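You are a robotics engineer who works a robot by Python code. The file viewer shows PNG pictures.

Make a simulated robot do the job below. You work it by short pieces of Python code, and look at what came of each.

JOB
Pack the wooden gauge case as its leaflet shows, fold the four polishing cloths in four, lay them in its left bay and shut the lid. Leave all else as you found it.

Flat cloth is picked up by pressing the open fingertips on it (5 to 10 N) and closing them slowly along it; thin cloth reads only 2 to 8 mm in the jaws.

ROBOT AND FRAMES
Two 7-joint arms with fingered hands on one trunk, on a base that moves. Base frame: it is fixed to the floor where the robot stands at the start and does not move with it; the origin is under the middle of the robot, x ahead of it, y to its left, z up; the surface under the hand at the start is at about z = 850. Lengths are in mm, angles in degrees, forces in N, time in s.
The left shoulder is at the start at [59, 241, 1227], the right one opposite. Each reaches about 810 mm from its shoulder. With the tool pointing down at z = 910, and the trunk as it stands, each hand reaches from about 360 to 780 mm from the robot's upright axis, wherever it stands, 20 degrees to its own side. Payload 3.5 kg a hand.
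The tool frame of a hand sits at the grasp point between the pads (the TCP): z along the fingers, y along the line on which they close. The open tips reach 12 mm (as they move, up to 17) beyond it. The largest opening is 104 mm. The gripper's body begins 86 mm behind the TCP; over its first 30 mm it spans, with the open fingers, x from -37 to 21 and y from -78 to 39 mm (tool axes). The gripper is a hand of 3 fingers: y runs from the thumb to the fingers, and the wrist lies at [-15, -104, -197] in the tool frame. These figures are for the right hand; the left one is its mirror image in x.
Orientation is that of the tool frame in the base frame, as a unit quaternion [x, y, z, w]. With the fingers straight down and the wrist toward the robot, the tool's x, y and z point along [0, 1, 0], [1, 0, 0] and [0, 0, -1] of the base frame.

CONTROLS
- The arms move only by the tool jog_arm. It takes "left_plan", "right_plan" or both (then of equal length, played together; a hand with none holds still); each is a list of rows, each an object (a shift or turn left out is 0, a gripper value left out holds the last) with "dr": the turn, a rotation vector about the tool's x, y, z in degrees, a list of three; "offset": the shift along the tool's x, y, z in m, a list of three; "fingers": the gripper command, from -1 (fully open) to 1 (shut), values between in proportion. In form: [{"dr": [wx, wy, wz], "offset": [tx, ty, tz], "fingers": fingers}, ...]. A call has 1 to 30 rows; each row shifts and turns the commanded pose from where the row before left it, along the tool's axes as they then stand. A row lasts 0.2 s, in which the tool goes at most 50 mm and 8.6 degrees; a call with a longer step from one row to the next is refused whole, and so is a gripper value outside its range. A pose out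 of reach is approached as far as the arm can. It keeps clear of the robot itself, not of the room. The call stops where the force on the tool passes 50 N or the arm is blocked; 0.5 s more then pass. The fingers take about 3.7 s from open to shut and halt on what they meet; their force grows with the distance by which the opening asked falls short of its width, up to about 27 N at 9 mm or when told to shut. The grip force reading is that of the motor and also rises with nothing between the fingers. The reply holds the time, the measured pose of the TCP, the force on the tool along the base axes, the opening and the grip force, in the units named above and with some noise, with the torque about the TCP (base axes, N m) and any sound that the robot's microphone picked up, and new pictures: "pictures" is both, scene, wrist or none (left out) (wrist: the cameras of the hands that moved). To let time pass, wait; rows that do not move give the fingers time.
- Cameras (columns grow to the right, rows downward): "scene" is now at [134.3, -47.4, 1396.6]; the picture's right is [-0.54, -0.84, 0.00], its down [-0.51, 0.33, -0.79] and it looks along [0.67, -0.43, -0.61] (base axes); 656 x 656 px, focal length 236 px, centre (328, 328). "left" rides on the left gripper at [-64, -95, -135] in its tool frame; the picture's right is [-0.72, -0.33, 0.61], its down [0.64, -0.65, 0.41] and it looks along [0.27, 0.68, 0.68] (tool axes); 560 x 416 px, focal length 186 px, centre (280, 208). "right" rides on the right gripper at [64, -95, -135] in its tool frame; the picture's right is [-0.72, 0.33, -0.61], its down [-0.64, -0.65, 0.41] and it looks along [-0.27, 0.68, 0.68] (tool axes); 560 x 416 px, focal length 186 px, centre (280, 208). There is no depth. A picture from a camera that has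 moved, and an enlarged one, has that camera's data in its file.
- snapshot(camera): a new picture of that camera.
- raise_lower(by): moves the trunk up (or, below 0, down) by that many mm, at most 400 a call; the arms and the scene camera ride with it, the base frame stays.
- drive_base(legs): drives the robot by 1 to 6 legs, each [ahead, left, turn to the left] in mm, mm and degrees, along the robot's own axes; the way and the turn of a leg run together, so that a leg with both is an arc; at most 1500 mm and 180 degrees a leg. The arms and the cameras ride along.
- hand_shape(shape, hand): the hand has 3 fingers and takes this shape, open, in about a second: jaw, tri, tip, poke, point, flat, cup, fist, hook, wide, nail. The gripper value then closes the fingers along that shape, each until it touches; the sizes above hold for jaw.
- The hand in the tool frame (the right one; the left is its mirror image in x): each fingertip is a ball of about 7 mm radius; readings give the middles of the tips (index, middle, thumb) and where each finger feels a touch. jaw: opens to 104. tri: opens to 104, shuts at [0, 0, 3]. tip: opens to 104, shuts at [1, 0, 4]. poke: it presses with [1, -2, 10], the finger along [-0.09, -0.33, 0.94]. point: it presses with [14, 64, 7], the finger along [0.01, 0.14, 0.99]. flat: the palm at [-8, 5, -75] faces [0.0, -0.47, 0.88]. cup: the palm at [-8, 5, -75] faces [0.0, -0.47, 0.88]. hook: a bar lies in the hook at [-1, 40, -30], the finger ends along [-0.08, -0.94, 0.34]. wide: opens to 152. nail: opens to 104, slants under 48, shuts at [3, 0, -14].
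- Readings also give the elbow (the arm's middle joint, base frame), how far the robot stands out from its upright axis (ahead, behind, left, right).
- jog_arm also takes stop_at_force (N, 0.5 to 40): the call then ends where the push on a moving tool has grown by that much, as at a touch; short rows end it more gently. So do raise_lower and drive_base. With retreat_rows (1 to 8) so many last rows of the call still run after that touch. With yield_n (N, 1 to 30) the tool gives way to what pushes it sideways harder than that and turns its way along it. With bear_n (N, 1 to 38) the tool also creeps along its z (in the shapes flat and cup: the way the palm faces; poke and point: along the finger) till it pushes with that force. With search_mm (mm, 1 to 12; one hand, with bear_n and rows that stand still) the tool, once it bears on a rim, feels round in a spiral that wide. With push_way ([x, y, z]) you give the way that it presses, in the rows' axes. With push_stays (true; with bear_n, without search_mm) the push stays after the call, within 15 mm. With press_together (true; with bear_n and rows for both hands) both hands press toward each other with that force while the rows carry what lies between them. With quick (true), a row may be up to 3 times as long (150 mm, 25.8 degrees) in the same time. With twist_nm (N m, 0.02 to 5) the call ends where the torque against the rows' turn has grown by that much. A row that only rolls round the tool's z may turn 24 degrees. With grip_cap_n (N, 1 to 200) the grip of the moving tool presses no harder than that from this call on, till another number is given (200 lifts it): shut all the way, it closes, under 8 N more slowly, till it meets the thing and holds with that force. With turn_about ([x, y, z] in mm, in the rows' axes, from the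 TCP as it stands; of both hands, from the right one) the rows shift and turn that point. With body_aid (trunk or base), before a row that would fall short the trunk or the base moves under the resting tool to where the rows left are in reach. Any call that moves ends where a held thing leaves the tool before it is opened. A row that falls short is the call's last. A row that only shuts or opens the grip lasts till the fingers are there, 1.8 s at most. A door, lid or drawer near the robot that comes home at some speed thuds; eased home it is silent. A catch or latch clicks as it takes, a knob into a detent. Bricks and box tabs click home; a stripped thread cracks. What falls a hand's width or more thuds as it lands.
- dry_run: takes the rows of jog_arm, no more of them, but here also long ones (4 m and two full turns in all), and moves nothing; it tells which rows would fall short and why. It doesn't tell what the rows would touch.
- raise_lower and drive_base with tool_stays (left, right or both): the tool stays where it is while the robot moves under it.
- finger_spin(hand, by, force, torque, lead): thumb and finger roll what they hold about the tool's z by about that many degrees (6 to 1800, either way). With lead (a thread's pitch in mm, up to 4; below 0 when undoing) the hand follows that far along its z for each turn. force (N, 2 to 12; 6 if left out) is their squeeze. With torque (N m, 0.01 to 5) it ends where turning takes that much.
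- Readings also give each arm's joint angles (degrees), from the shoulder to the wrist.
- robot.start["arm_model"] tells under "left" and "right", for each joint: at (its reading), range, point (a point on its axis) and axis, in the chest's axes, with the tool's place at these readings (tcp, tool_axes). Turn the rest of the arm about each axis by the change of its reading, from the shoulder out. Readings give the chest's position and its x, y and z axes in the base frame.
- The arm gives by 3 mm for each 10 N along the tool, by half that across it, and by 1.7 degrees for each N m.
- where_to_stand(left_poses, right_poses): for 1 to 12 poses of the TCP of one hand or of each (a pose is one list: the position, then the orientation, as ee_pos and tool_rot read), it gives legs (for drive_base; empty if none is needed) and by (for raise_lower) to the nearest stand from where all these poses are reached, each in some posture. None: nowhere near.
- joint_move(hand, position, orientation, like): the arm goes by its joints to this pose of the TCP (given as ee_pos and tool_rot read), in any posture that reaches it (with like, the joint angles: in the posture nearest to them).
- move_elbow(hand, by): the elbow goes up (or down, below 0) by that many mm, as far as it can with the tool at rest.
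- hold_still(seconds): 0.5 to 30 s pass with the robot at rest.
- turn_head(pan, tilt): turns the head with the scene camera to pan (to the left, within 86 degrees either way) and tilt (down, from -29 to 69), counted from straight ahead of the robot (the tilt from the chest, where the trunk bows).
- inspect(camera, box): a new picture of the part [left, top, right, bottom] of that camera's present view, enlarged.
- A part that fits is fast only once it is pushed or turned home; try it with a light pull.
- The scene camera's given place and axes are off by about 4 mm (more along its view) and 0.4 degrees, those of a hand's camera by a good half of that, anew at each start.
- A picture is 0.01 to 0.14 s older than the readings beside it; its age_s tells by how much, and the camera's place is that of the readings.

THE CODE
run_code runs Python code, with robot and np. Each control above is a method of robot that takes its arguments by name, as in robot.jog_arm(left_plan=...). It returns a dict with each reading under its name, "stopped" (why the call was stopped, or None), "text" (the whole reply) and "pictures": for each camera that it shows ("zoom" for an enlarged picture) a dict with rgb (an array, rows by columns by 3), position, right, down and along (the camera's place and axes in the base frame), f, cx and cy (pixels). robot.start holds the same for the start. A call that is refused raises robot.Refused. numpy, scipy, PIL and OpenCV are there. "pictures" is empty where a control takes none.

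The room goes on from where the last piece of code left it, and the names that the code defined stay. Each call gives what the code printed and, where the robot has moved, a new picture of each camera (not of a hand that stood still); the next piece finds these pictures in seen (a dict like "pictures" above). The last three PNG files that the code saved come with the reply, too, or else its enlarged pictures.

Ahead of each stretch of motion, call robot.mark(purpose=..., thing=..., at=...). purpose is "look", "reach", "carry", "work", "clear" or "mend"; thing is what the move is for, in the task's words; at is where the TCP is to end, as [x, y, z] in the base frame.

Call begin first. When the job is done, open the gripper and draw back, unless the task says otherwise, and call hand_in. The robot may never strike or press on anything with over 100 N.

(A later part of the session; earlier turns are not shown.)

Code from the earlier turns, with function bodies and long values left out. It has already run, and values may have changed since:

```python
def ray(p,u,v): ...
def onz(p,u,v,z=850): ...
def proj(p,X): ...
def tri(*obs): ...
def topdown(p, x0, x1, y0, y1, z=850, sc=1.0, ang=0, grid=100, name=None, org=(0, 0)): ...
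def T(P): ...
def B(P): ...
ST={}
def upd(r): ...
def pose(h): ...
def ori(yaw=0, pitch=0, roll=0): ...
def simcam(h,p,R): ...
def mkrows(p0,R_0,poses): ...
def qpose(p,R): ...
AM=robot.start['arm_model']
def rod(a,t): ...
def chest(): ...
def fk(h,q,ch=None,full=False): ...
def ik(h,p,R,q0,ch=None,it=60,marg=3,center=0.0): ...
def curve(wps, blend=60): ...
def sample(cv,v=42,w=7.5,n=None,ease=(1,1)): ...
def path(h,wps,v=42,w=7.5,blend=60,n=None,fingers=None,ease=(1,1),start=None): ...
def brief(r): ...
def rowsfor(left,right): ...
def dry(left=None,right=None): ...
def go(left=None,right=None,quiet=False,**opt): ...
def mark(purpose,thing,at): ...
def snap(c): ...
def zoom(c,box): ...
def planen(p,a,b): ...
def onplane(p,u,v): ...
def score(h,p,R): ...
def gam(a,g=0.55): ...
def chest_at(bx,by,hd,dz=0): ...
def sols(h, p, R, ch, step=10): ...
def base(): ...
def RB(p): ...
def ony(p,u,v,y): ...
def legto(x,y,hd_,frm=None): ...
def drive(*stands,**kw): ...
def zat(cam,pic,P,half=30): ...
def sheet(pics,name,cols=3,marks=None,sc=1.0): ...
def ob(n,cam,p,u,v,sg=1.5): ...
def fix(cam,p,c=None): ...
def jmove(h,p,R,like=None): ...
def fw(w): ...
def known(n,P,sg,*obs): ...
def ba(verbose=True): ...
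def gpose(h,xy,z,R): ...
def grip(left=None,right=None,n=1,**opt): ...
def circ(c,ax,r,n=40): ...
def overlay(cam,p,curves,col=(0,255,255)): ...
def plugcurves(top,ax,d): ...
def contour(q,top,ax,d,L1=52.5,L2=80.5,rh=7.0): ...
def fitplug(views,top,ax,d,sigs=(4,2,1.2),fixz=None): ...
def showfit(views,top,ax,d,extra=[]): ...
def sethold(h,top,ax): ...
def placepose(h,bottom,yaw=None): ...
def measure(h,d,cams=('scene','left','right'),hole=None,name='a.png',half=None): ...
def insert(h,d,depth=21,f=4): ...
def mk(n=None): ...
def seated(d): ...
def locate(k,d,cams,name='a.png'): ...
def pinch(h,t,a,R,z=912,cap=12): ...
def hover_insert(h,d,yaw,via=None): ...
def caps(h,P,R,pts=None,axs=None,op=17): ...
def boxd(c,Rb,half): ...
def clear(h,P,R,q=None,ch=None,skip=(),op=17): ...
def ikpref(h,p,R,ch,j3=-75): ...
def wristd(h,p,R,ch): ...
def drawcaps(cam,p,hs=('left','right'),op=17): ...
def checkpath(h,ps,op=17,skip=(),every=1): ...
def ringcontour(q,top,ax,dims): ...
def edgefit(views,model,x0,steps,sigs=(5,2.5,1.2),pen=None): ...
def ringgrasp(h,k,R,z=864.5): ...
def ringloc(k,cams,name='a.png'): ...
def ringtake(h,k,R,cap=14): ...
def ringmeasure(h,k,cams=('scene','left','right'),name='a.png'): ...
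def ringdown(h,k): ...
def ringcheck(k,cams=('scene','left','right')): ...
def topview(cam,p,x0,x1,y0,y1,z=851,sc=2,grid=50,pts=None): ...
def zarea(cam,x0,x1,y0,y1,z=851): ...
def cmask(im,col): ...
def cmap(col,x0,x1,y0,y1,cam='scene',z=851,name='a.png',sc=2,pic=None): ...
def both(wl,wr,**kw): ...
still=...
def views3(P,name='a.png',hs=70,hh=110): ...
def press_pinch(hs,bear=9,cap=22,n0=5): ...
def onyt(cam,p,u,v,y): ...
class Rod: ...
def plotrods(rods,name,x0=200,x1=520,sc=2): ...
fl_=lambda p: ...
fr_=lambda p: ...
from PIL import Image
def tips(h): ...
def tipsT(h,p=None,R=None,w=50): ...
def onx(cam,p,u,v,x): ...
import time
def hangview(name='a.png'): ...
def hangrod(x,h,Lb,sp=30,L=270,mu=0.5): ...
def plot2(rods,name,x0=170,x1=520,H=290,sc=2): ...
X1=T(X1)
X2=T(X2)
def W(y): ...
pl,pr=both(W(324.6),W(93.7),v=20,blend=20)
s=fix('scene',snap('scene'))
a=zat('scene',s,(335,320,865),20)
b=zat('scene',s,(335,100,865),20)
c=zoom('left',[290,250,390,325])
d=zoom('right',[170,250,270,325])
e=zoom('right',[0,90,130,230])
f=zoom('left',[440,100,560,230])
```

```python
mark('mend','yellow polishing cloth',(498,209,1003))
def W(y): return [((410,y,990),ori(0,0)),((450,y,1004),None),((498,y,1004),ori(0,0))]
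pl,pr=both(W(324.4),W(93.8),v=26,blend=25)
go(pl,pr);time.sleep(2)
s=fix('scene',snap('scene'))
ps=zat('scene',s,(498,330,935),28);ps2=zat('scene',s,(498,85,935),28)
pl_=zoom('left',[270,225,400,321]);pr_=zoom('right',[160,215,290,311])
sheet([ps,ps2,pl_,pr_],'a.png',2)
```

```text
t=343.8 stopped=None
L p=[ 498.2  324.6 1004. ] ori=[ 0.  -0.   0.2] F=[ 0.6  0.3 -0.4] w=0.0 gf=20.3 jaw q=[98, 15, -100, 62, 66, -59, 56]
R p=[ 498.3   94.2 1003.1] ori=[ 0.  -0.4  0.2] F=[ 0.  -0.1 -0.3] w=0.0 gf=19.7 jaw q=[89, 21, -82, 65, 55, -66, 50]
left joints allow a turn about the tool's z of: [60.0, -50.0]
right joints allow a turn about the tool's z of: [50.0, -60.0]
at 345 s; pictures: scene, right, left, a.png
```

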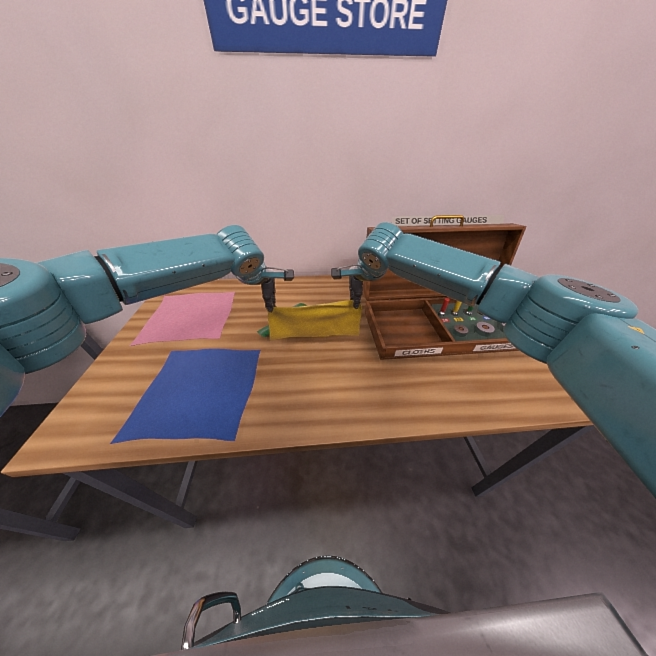

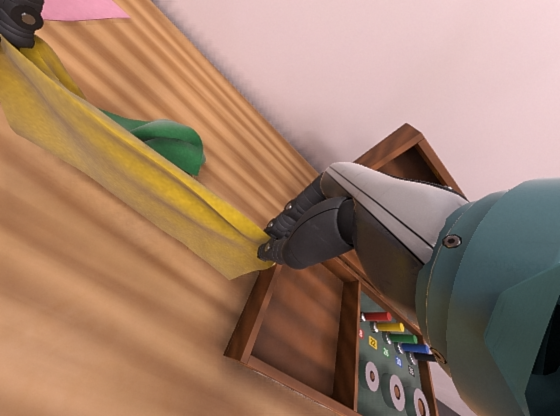

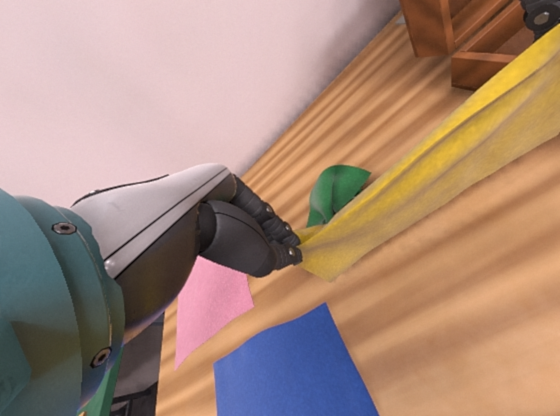

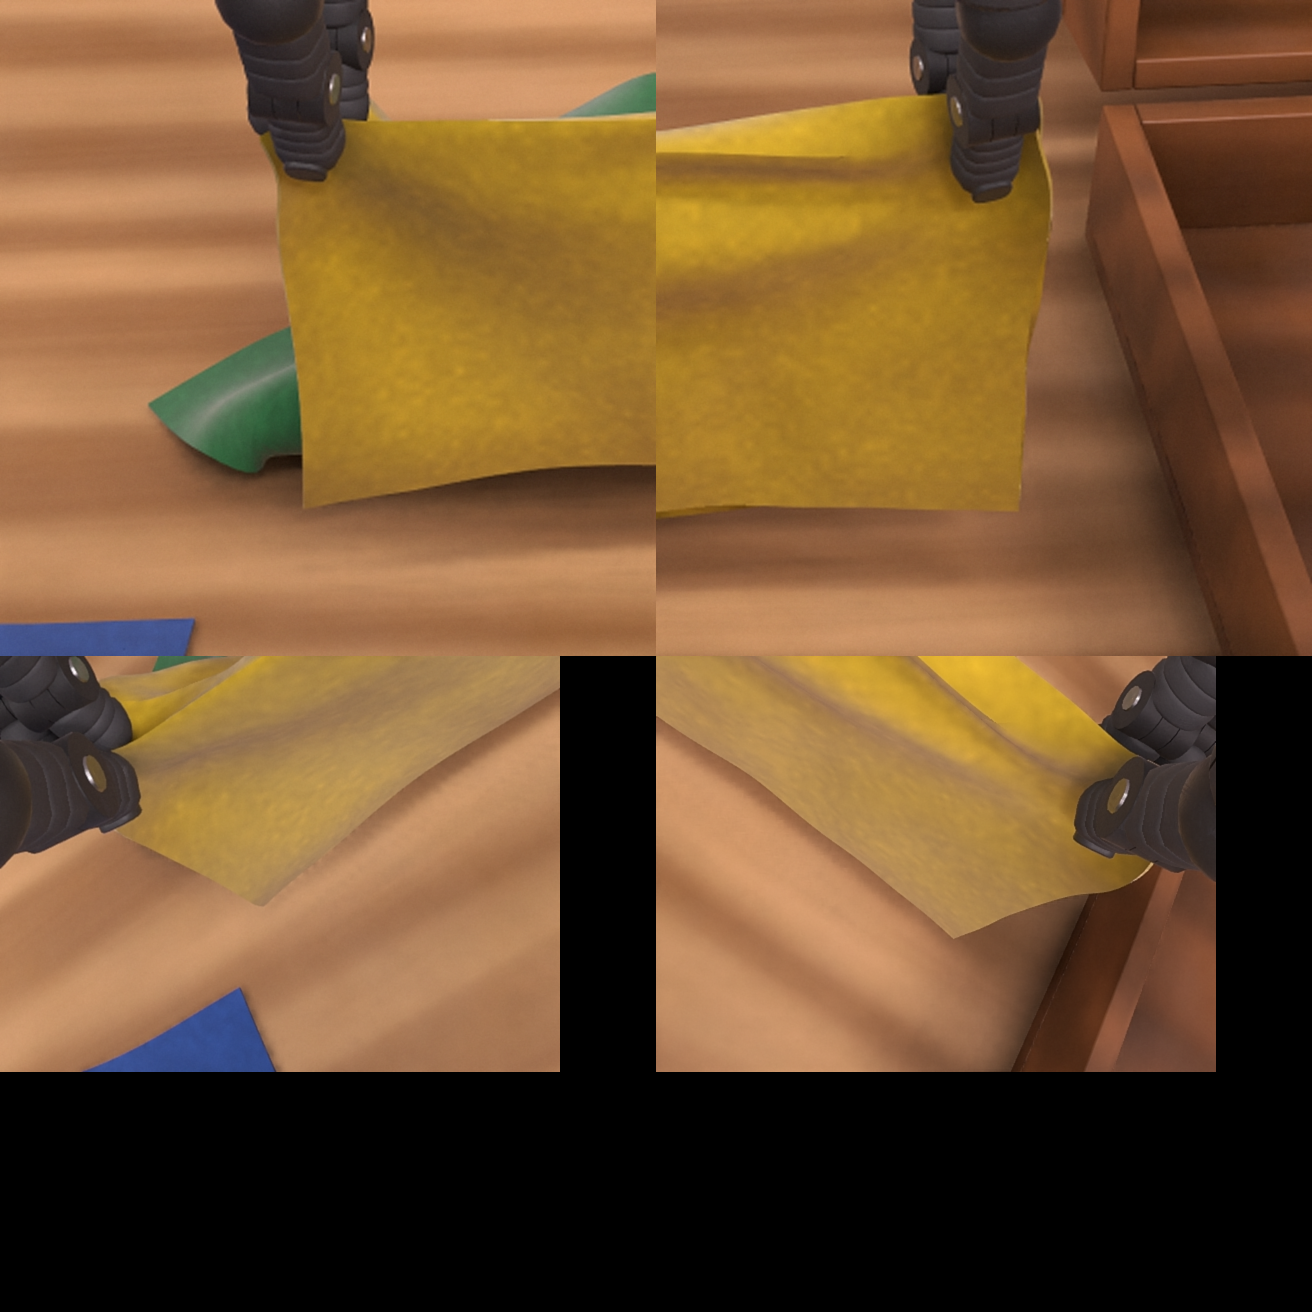

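```python
s=fix('scene',snap('scene'))
a=zat('scene',s,(498,170,885),22);b=zat('scene',s,(498,250,885),22)
c=zoom('left',[400,110,560,250]);d=zoom('right',[0,110,190,260])
sheet([a,b,c,d],'a.png',2)
X1,e=tri((fix('scene',ps),304,508),(fix('left',pl_),262,907-656));X1=T(X1);print('NL',X1,e,np.linalg.norm(X1-pose('left')[0]))
X2,e=tri((fix('scene',ps2),1019-656,511),(fix('right',pr_),955-656,939-656));X2=T(X2);print('NR',X2,e,np.linalg.norm(X2-pose('right')[0]))
```

```text
NL [490.9 345.1 881.3] [0.5, 0.5] 124.65275016889166
NR [486.3  74.7 885.7] [0.4, 0.4] 119.62746478197941
at 345 s; pictures: a.png
```

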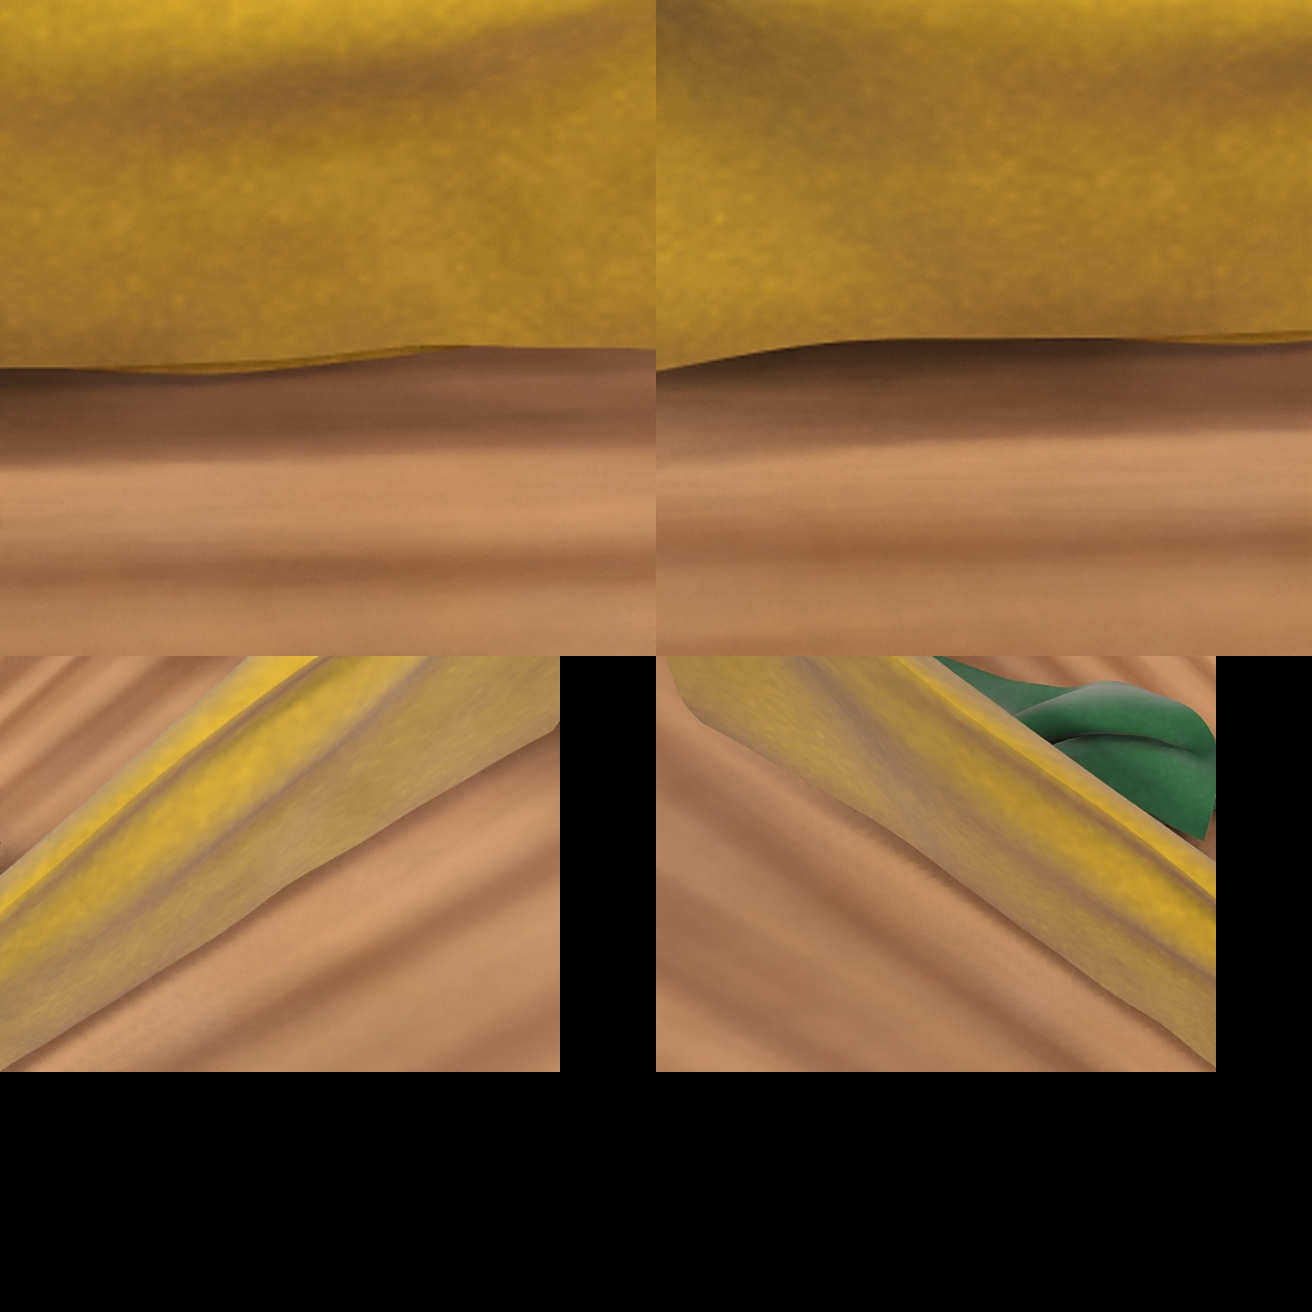

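```python
mark('work','yellow polishing cloth',(258,209,870))
def W(y): return [((488,y,981),None),((415,y,968),None),((360,y,950),ori(0,3)),((316,y,915),ori(0,7)),((283,y,881),ori(0,10)),((258,y,871),ori(0,12))]
pl,pr=both(W(324.4),W(93.8),v=28,blend=20)
if dry(pl,pr):
    go(pl,pr)
    C,P,p=cmap('yellow',190,470,30,400,name='c.png')
    views3((320,205,860),'a.png',hs=90)
```

```text
12 rows: every row is in reach
t=348.2 stopped=None
L p=[257.7 324.6 871.5] ori=[-0.3 11.8  0.1] F=[-0.1  1.4  0.8] w=0.0 gf=19.6 jaw q=[82, 31, -117, 124, 12, -85, 112]
R p=[258.4  93.7 871.5] ori=[-0.1 12.   0.2] F=[0.9 0.1 0.6] w=0.0 gf=20.2 jaw q=[66, 41, -99, 127, 5, -85, 97]
left joints allow a turn about the tool's z of: [80.0, -70.0]
right joints allow a turn about the tool's z of: [40.0, -80.0]
yellow area 25952 {'FL': [383.0, 332.0], 'FR': [358.0, 77.0], 'NL': [260.0, 318.0], 'NR': [264.0, 101.0]}
at 348 s; pictures: scene, right, left, c.png, a.png
```

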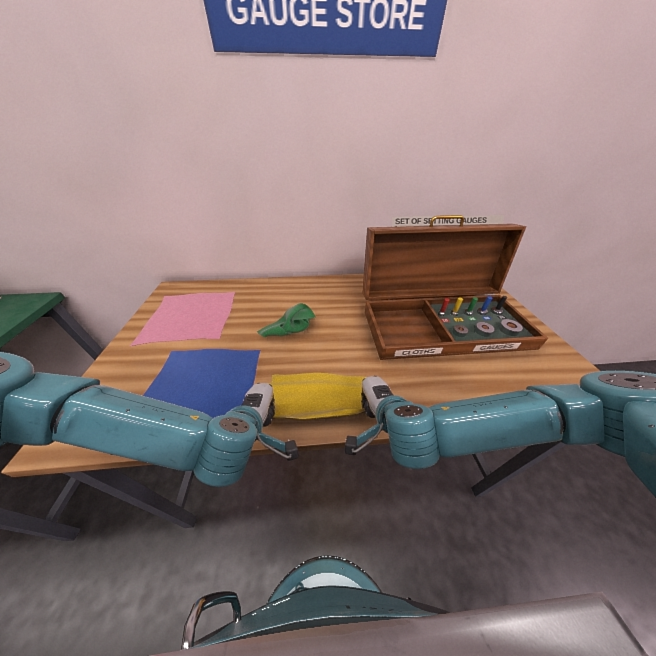

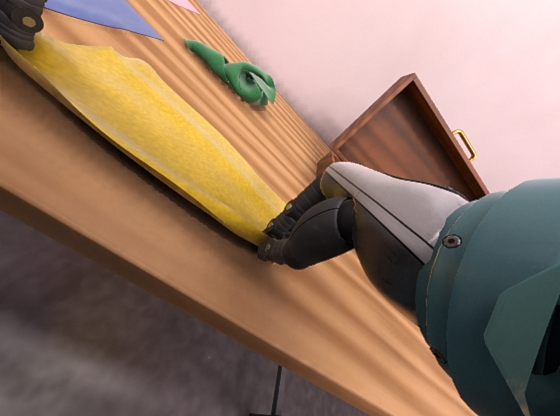

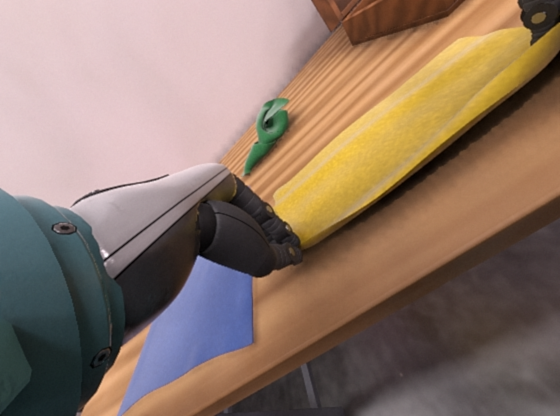

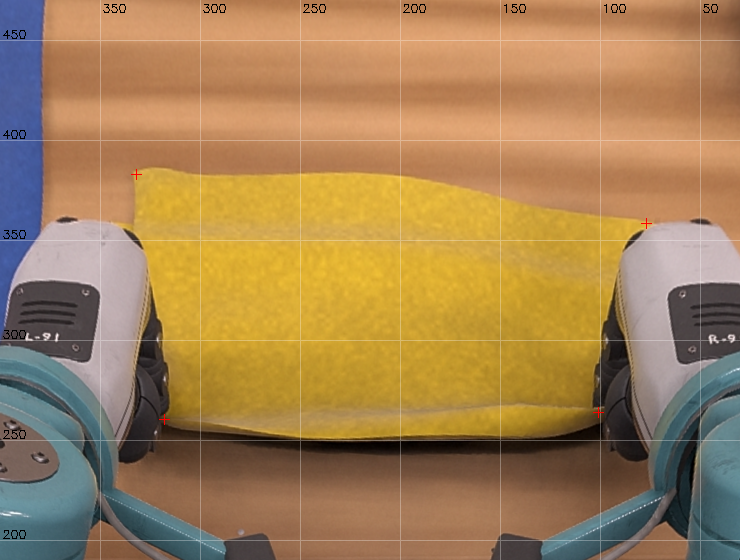

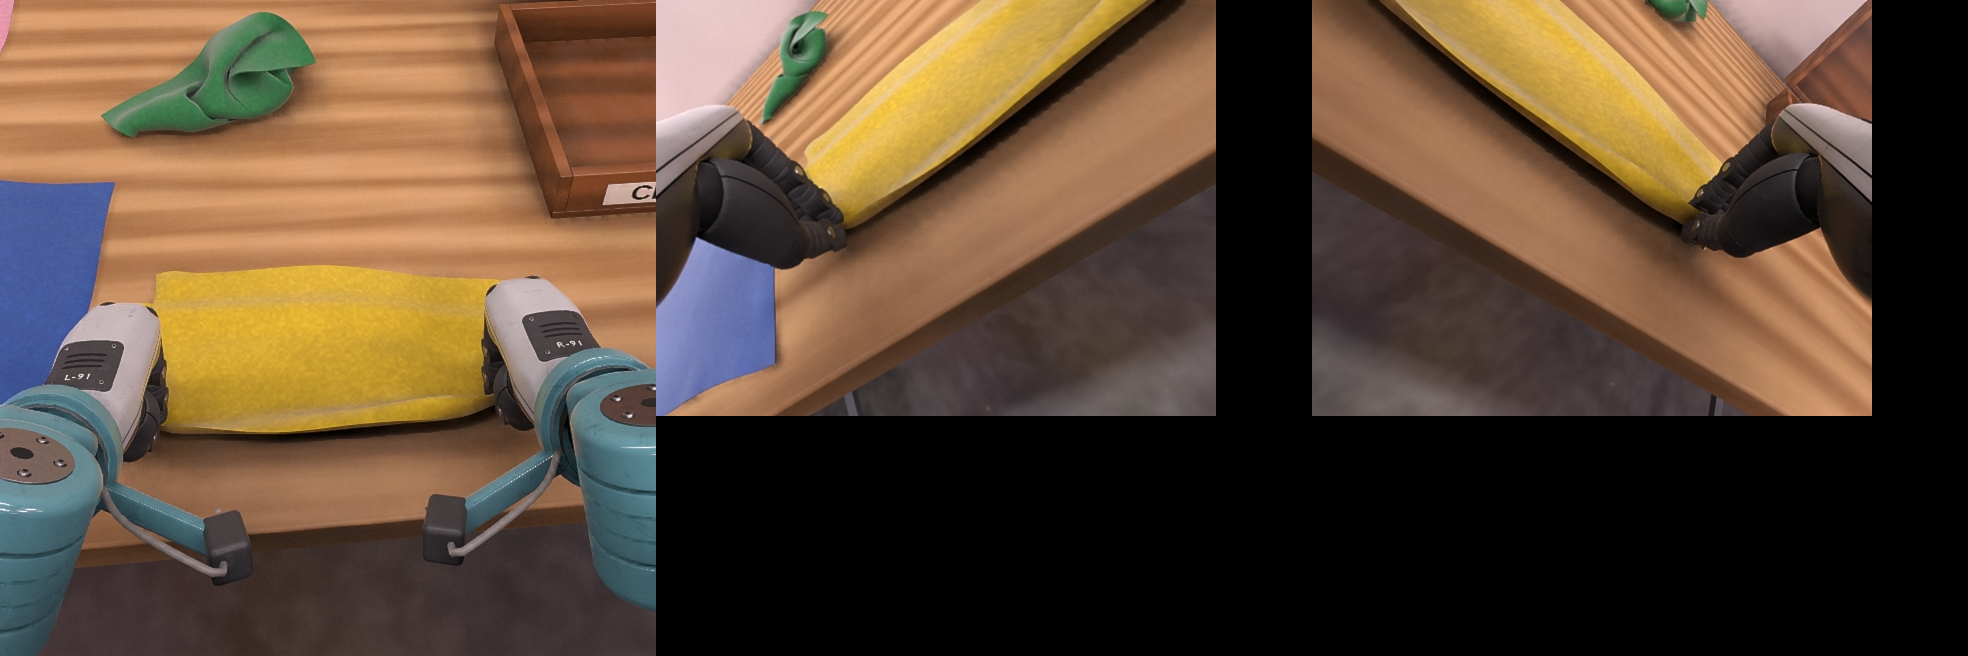

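```python
def test2(far):
    near='right' if far=='left' else 'left'
    W={}
    for h in('left','right'):
        s=1 if h=='left' else -1;p0=pose(h)[0];x=350 if h==far else 272
        W[h]=[((p0[0],p0[1],905),ori(0,8)),((x,208+s*75,935),ori(-s*55,0)),((x,208+s*10,915),ori(-s*90,0)),((x,208,885),ori(-s*90,0))]
    pl,pr=both(W['left'],W['right'],v=30,blend=30)
    ok=dry(pl,pr);checkpath('left',pl);checkpath('right',pr);return pl,pr
for far in('left','right'): print(far);test2(far)
print(AM['left']['range'] if 'range' in AM['left'] else AM['left'].keys())
```

```text
left
17 rows: every row is in reach
((14.9, 'thumb/table'), np.float64(0.0)) max ik err 0.1 [  87.   12. -104.   62.  121.  -46.  -57.]
((14.8, 'thumb/table'), np.float64(0.0)) max ik err 0.1 [  86.   27. -104.   92.  101.  -39.  -35.]
right
17 rows: every row is in reach
((14.9, 'thumb/table'), np.float64(0.0)) max ik err 0.1 [  95.   18. -117.   88.  114.  -30.  -38.]
((14.8, 'thumb/table'), np.float64(0.0)) max ik err 0.1 [ 82.  19. -94.  67. 110. -51. -54.]
[[ -66.  170.]
 [ -23.  147.]
 [-147.  147.]
 [   2.  144.]
 [-164.  164.]
 [-115.  115.]
 [-172.  172.]]
at 348 s; pictures: scene
```

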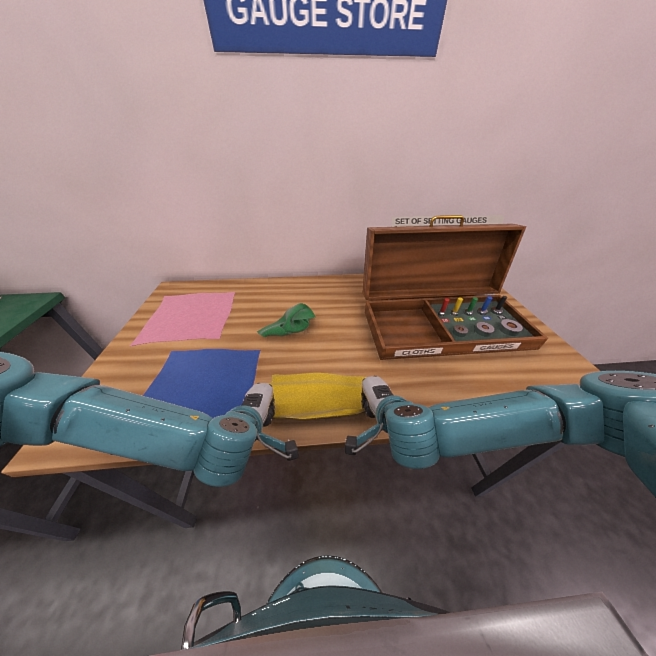

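```python
mark('reach','yellow polishing cloth',(310,208,885))
grip(left=fw(18),right=fw(18))
pl,pr=both([((259,325,903),ori(0,8)),((290,325,950),ori(-42,0))],[((259,93,903),ori(0,8)),((325,93,950),ori(42,0))],v=28,blend=20,fl=fw(50),fr=fw(50))
go(pl,pr)
C,P,p=cmap('yellow',190,470,30,400,name='c.png')
ims=[topview(h,snap(h),210,430,40,380,853,2,50) for h in('left','right')]
Image.fromarray(np.hstack(ims)).save('b.png')
sheet([zoom('left',[250,40,500,330]),zoom('right',[60,40,310,330])],'a.png',2)
```

```text
t=349.4 stopped=None
L p=[258.2 324.6 871.8] ori=[-0.3 11.8  0.1] F=[-0.1  1.5  0.6] w=18.6 gf=0.1 jaw q=[82, 31, -117, 124, 12, -85, 112]
R p=[258.4  93.8 871. ] ori=[-0.1 11.9  0.1] F=[ 1.  -0.1  0.1] w=18.2 gf=0.1 jaw q=[66, 41, -99, 127, 5, -85, 97]
left_mean force: [0.46, 1.27, 0.64]
right_mean force: [1.02, -0.47, 0.23]
left joints allow a turn about the tool's z of: [80.0, -70.0]
right joints allow a turn about the tool's z of: [40.0, -80.0]
t=351.7 stopped=None
L p=[289.5 325.2 949.8] ori=[-41.7   0.    0.1] F=[ 1.2  1.  -0.6] w=49.0 gf=0.1 jaw q=[108, 40, -121, 116, 56, -37, 53]
R p=[325.   93.  950.1] ori=[42.   0.  -0.4] F=[ 0.2 -0.5 -0.3] w=49.0 gf=0.0 jaw q=[90, 47, -98, 110, 64, -46, 30]
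left joints allow a turn about the tool's z of: [10.0, -140.0]
right joints allow a turn about the tool's z of: [150.0, -170.0]
yellow area 34197 {'FL': [383.0, 331.0], 'FR': [356.0, 69.0], 'NL': [254.0, 336.0], 'NR': [235.0, 73.0]}
at 352 s; pictures: scene, right, left, c.png, b.png, a.png
```

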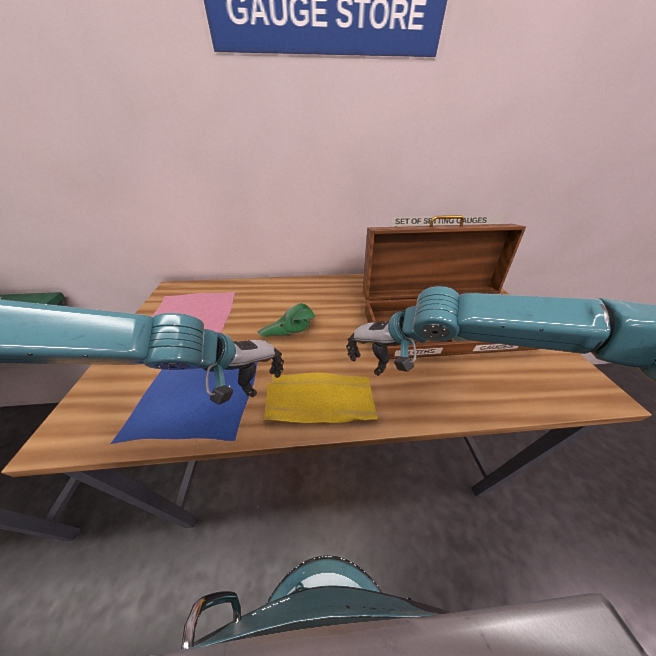

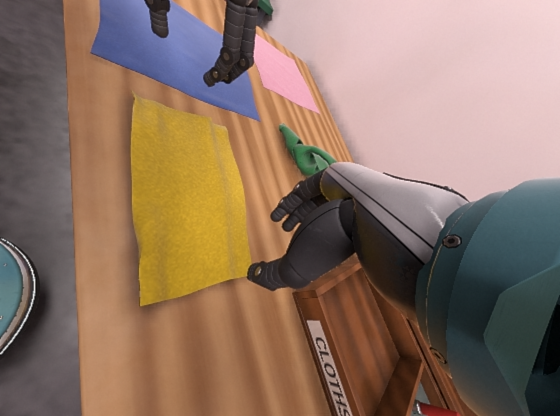

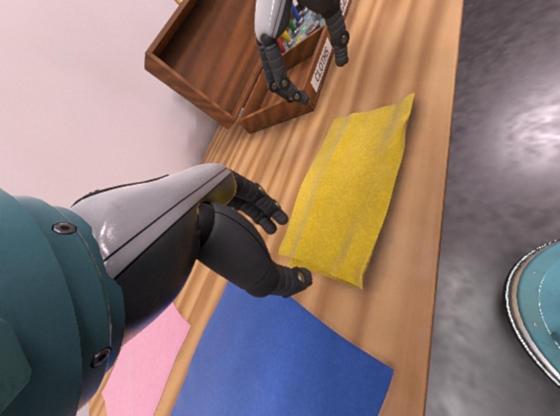

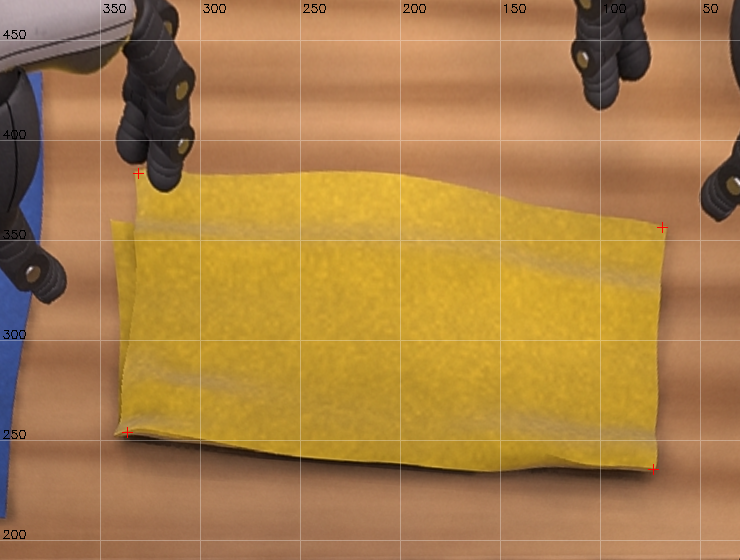

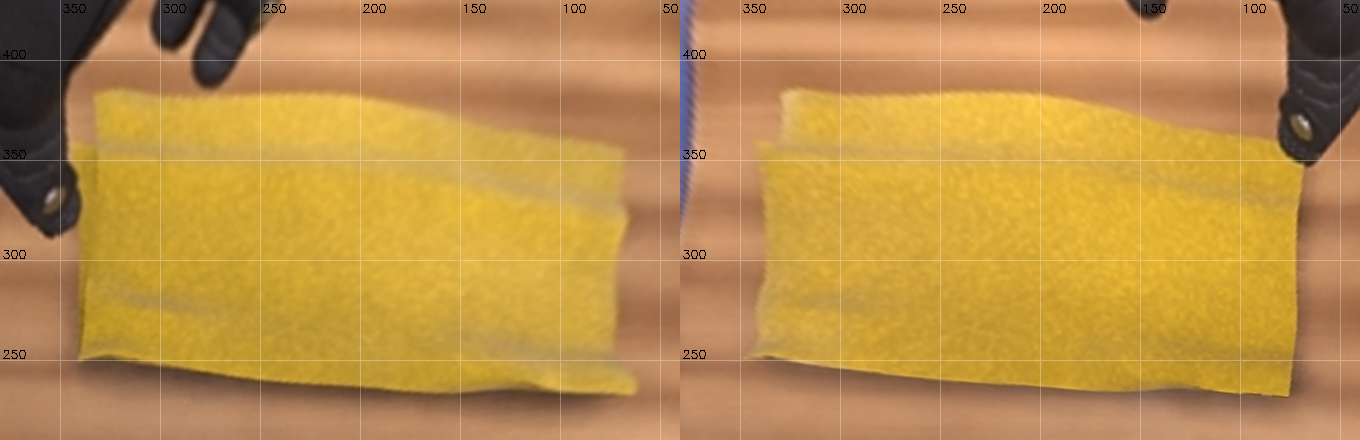

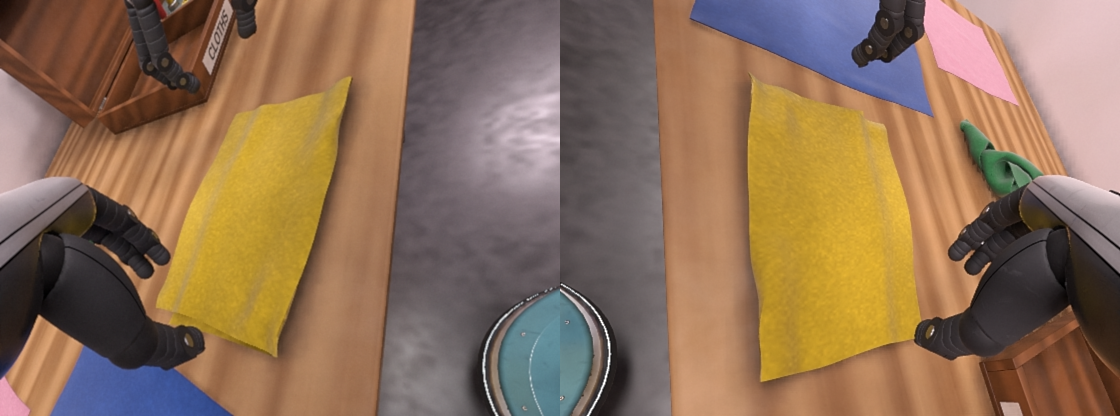

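```python
def torq(h): 
    for k in ST:
        if k.startswith(h) and 'torque' in k: return T(ST[k])
print([k for k in ST.keys()])
pl,pr=both([((262,250,930),ori(-80,0.5)),((257,206,905),ori(-92,0.5)),((257,206,872),ori(-92,0.5))],[((340,160,930),ori(78,0.5)),((340,204,905),ori(88,0.5)),((340,204,872),ori(88,0.5))],v=26,blend=20)
if dry(pl,pr):
    r=go(pl,pr);print(torq('left'),torq('right'))
    views3((300,205,860),'a.png',hs=80)
```

```text
['stopped', 't', 'left_ee_pos', 'left_tool_rot', 'left_ft_force', 'left_ft_torque', 'left_grip_width', 'left_grip_force', 'left_shape', 'left_fingertips', 'left_joint angles', 'left_elbow', 'right_ee_pos', 'right_tool_rot', 'right_ft_force', 'right_ft_torque', 'right_grip_width', 'right_grip_force', 'right_shape', 'right_fingertips', 'right_joint angles', 'right_elbow', 'trunk travel left (down, up)', 'robot x, y, heading', 'stands out', 'chest position', 'chest axes', 'head pan, tilt', 'arm_model', "right joints allow a turn about the tool's z of", "left joints allow a turn about the tool's z of", 'left_mean force', 'left_touch', 'right_mean force', 'right_touch', 'stopped in row 6 (right hand)', 'stopped in row 8 (right hand)']
10 rows: every row is in reach
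t=354.2 stopped=None
L p=[257.1 206.  871. ] ori=[-92.4   0.5  -0. ] F=[0.6 0.7 0.1] w=49.0 gf=0.0 jaw q=[90, 20, -112, 90, 108, -32, -37]
R p=[339.7 204.5 872.3] ori=[87.8  0.7  0. ] F=[ 0.6 -0.3  0.2] w=49.0 gf=0.1 jaw q=[78, 21, -92, 71, 105, -49, -49]
left joints allow a turn about the tool's z of: [80.0, 0.0]
right joints allow a turn about the tool's z of: [20.0, -40.0]
[-0.1  0.1 -0. ] [0.  0.1 0.1]
at 354 s; pictures: scene, right, left, a.png
```

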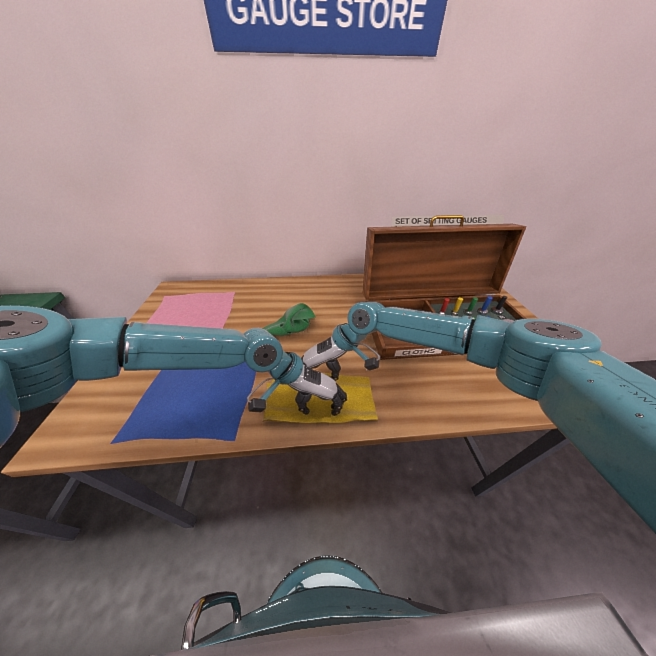

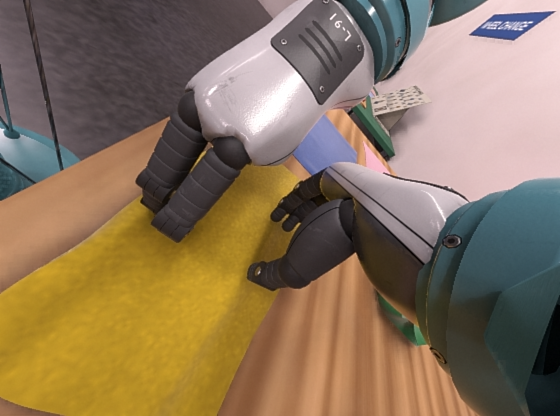

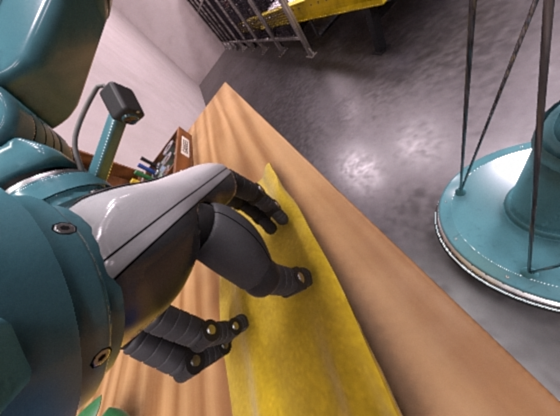

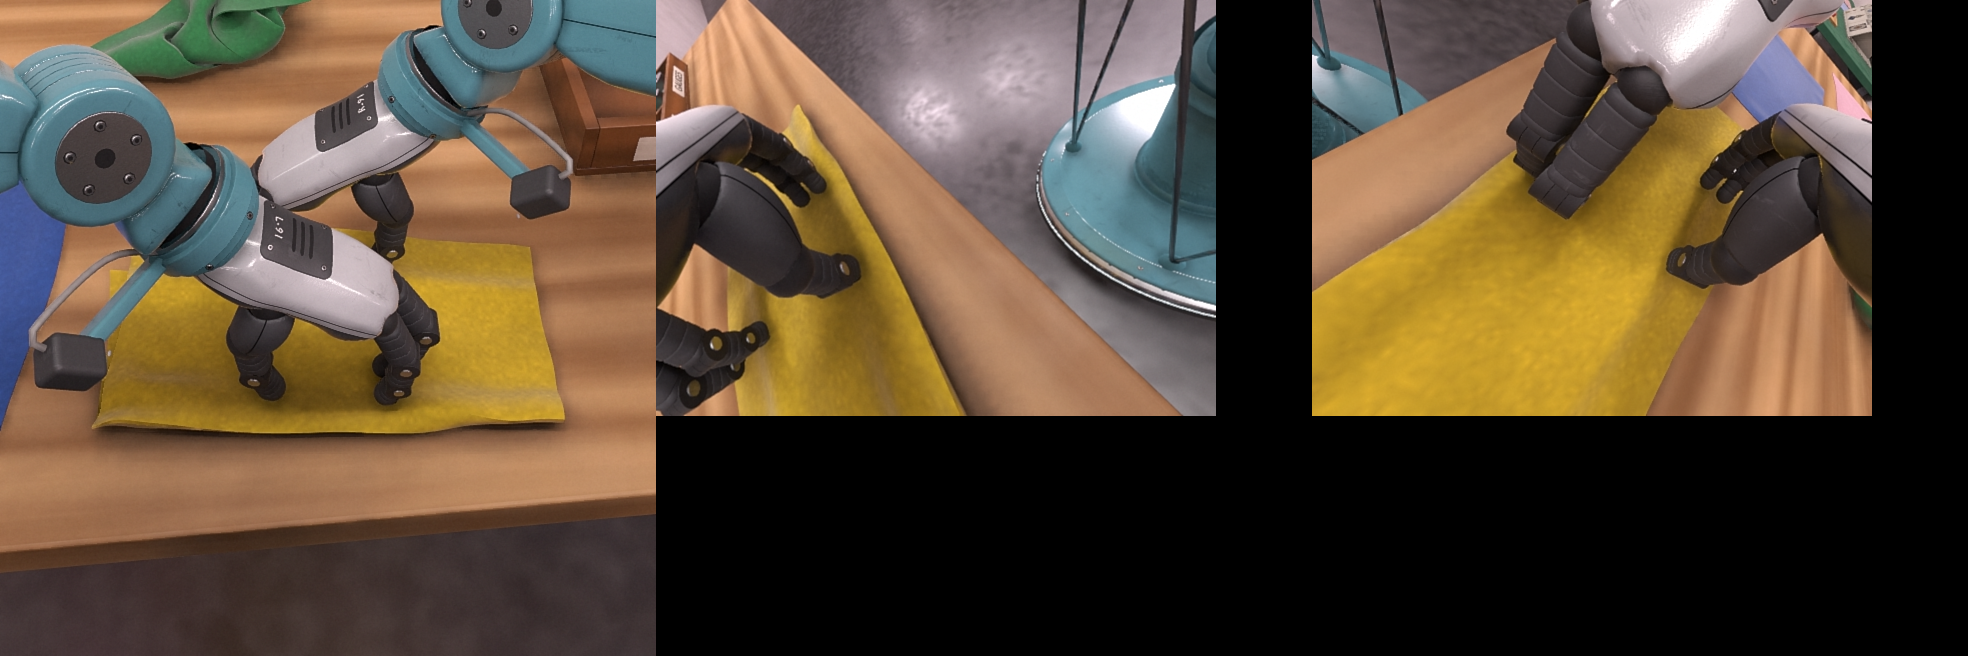

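```python
t0={h:np.array(ST[h+'_ft_torque']) for h in('left','right')}
pl,pr=both([((257,206,866),None)],[((340,204.5,866),None)],v=10)
go(pl,pr,quiet=True)
r=upd(robot.jog_arm(left_plan=still*5,right_plan=still*5,bear_n=7));brief(r)
for h in('left','right'):
    d=T(np.array(ST[h+'_ft_torque'])-t0[h]);R=pose(h)[1]
    print(h,np.round(d*1000),'tool',np.round(R.T@d*1000),ST[h+'_fingertips'],ST[h+'_ft_torque'],t0[h])
```

```text
t=356.1 stopped=None
L p=[257.  205.5 862.7] ori=[-92.3   0.5   0.2] F=[-0.7  1.5  6.5] w=49.8 gf=0.0 jaw q=[89, 20, -112, 88, 107, -32, -38]
R p=[339.7 205.  863.6] ori=[87.8  0.5 -0.1] F=[ 0.2 -0.7  7.3] w=49.8 gf=0.1 jaw q=[78, 20, -93, 70, 106, -48, -50]
left_mean force: [0.39, 1.17, 4.56]
right_mean force: [0.09, -0.78, 5.22]
left joints allow a turn about the tool's z of: [80.0, 0.0]
right joints allow a turn about the tool's z of: [20.0, -40.0]
left [ 13. -59.  50.] tool [ 16.  59. -49.] [[-5.9, 32.3, 4.4], [10.1, 31.8, 3.1], [-0.2, -33.1, 2.8]] [-0.05, 0.04, 0.01] [-0.   0.1 -0. ]
right [-240.   33.    0.] tool [241.  24.  -0.] [[6.0, 31.8, 4.6], [-11.1, 32.3, 3.3], [-0.1, -33.1, 3.4]] [-0.16, 0.16, 0.05] [0.1 0.  0.1]
at 356 s; pictures: scene, right, left
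```

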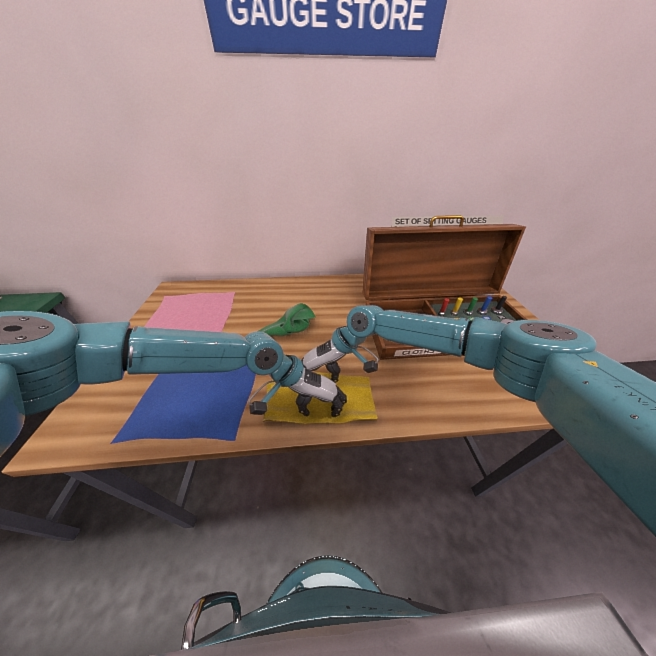

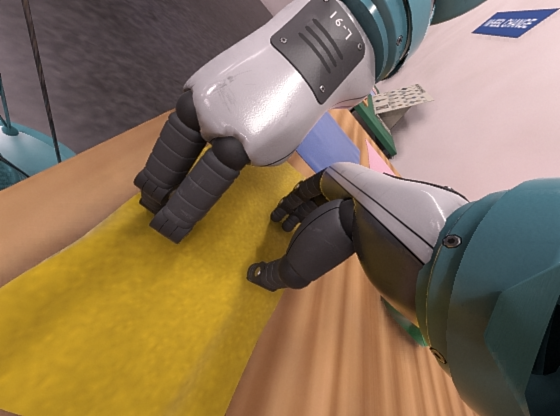

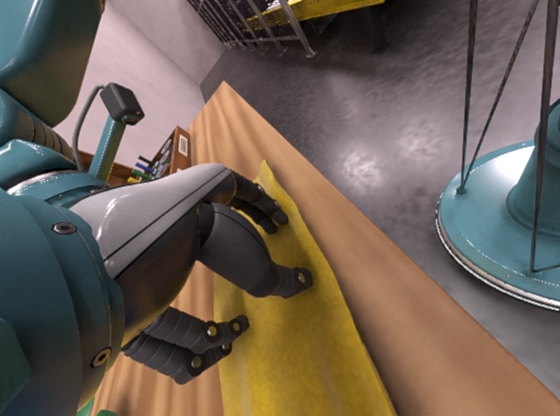

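```python
r=upd(robot.jog_arm(left_plan=still*3,right_plan=[{'dr':[1.0,0,0]}]+still*2,bear_n=8));brief(r)
for h in('left','right'):
    R=pose(h)[1];print(h,'tool raw',np.round(R.T@T(ST[h+'_ft_torque'])*1000))
```

```text
t=357.2 stopped=None
L p=[256.8 204.9 862.8] ori=[-92.3   0.4   0.3] F=[-0.3  1.5  6.9] w=49.8 gf=0.1 jaw q=[89, 19, -112, 88, 107, -32, -37]
R p=[339.5 205.1 863.3] ori=[87.8  0.  -0.2] F=[-0.2 -1.1  8.9] w=50.5 gf=0.0 jaw q=[78, 20, -93, 70, 106, -48, -50]
left_mean force: [0.21, 1.95, 8.37]
right_mean force: [-0.06, -1.2, 7.61]
left joints allow a turn about the tool's z of: [80.0, 0.0]
right joints allow a turn about the tool's z of: [20.0, -40.0]
left tool raw [-172.  -66.    9.]
right tool raw [107.  94. -60.]
at 357 s; pictures: scene
```

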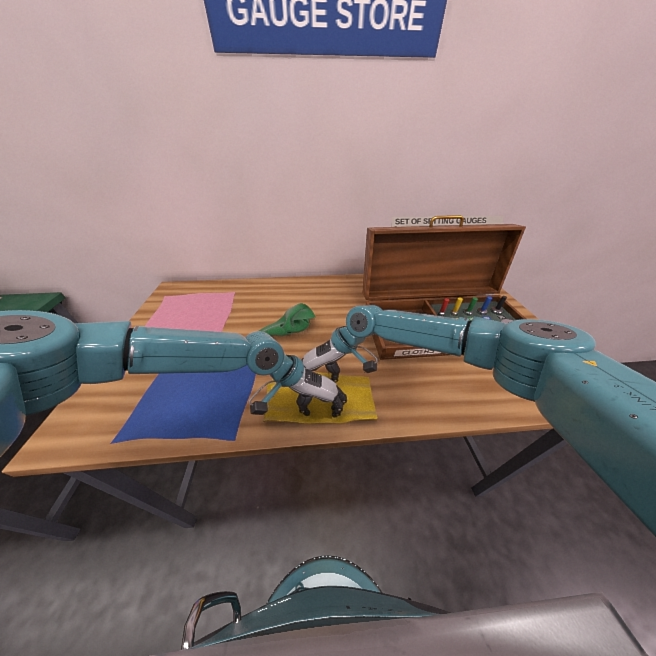

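```python
press_pinch(['left','right'],bear=8,cap=20,n0=0)
C,P,p=cmap('yellow',190,470,30,400,name='c.png')
views3((300,205,860),'a.png',hs=80)
```

```text
t=360.8 stopped=None
L p=[259.1 204.8 863.2] ori=[-92.3   0.7   0.6] F=[3.1 0.6 7.8] w=0.0 gf=20.1 jaw q=[89, 20, -112, 88, 107, -32, -38]
R p=[339.7 205.4 864.2] ori=[87.8  0.1 -0.1] F=[-0.7 -0.6  7.4] w=0.0 gf=20.1 jaw q=[78, 20, -93, 70, 105, -48, -50]
left_mean force: [3.33, -0.74, 7.37]
right_mean force: [-1.38, -0.38, 8.09]
left joints allow a turn about the tool's z of: [80.0, 0.0]
right joints allow a turn about the tool's z of: [20.0, -40.0]
left [[-4.8, 2.7, 4.1], [9.9, 3.2, 4.2], [0.6, -11.1, 4.8]]
right [[6.4, 2.4, 4.4], [-11.0, 0.6, 3.7], [0.5, -14.4, 3.4]]
yellow area 6004 {'FL': [335.0, 153.0], 'FR': [322.0, 97.0], 'NL': [243.0, 204.0], 'NR': [247.0, 102.0]}
at 361 s; pictures: scene, right, left, c.png, a.png
```

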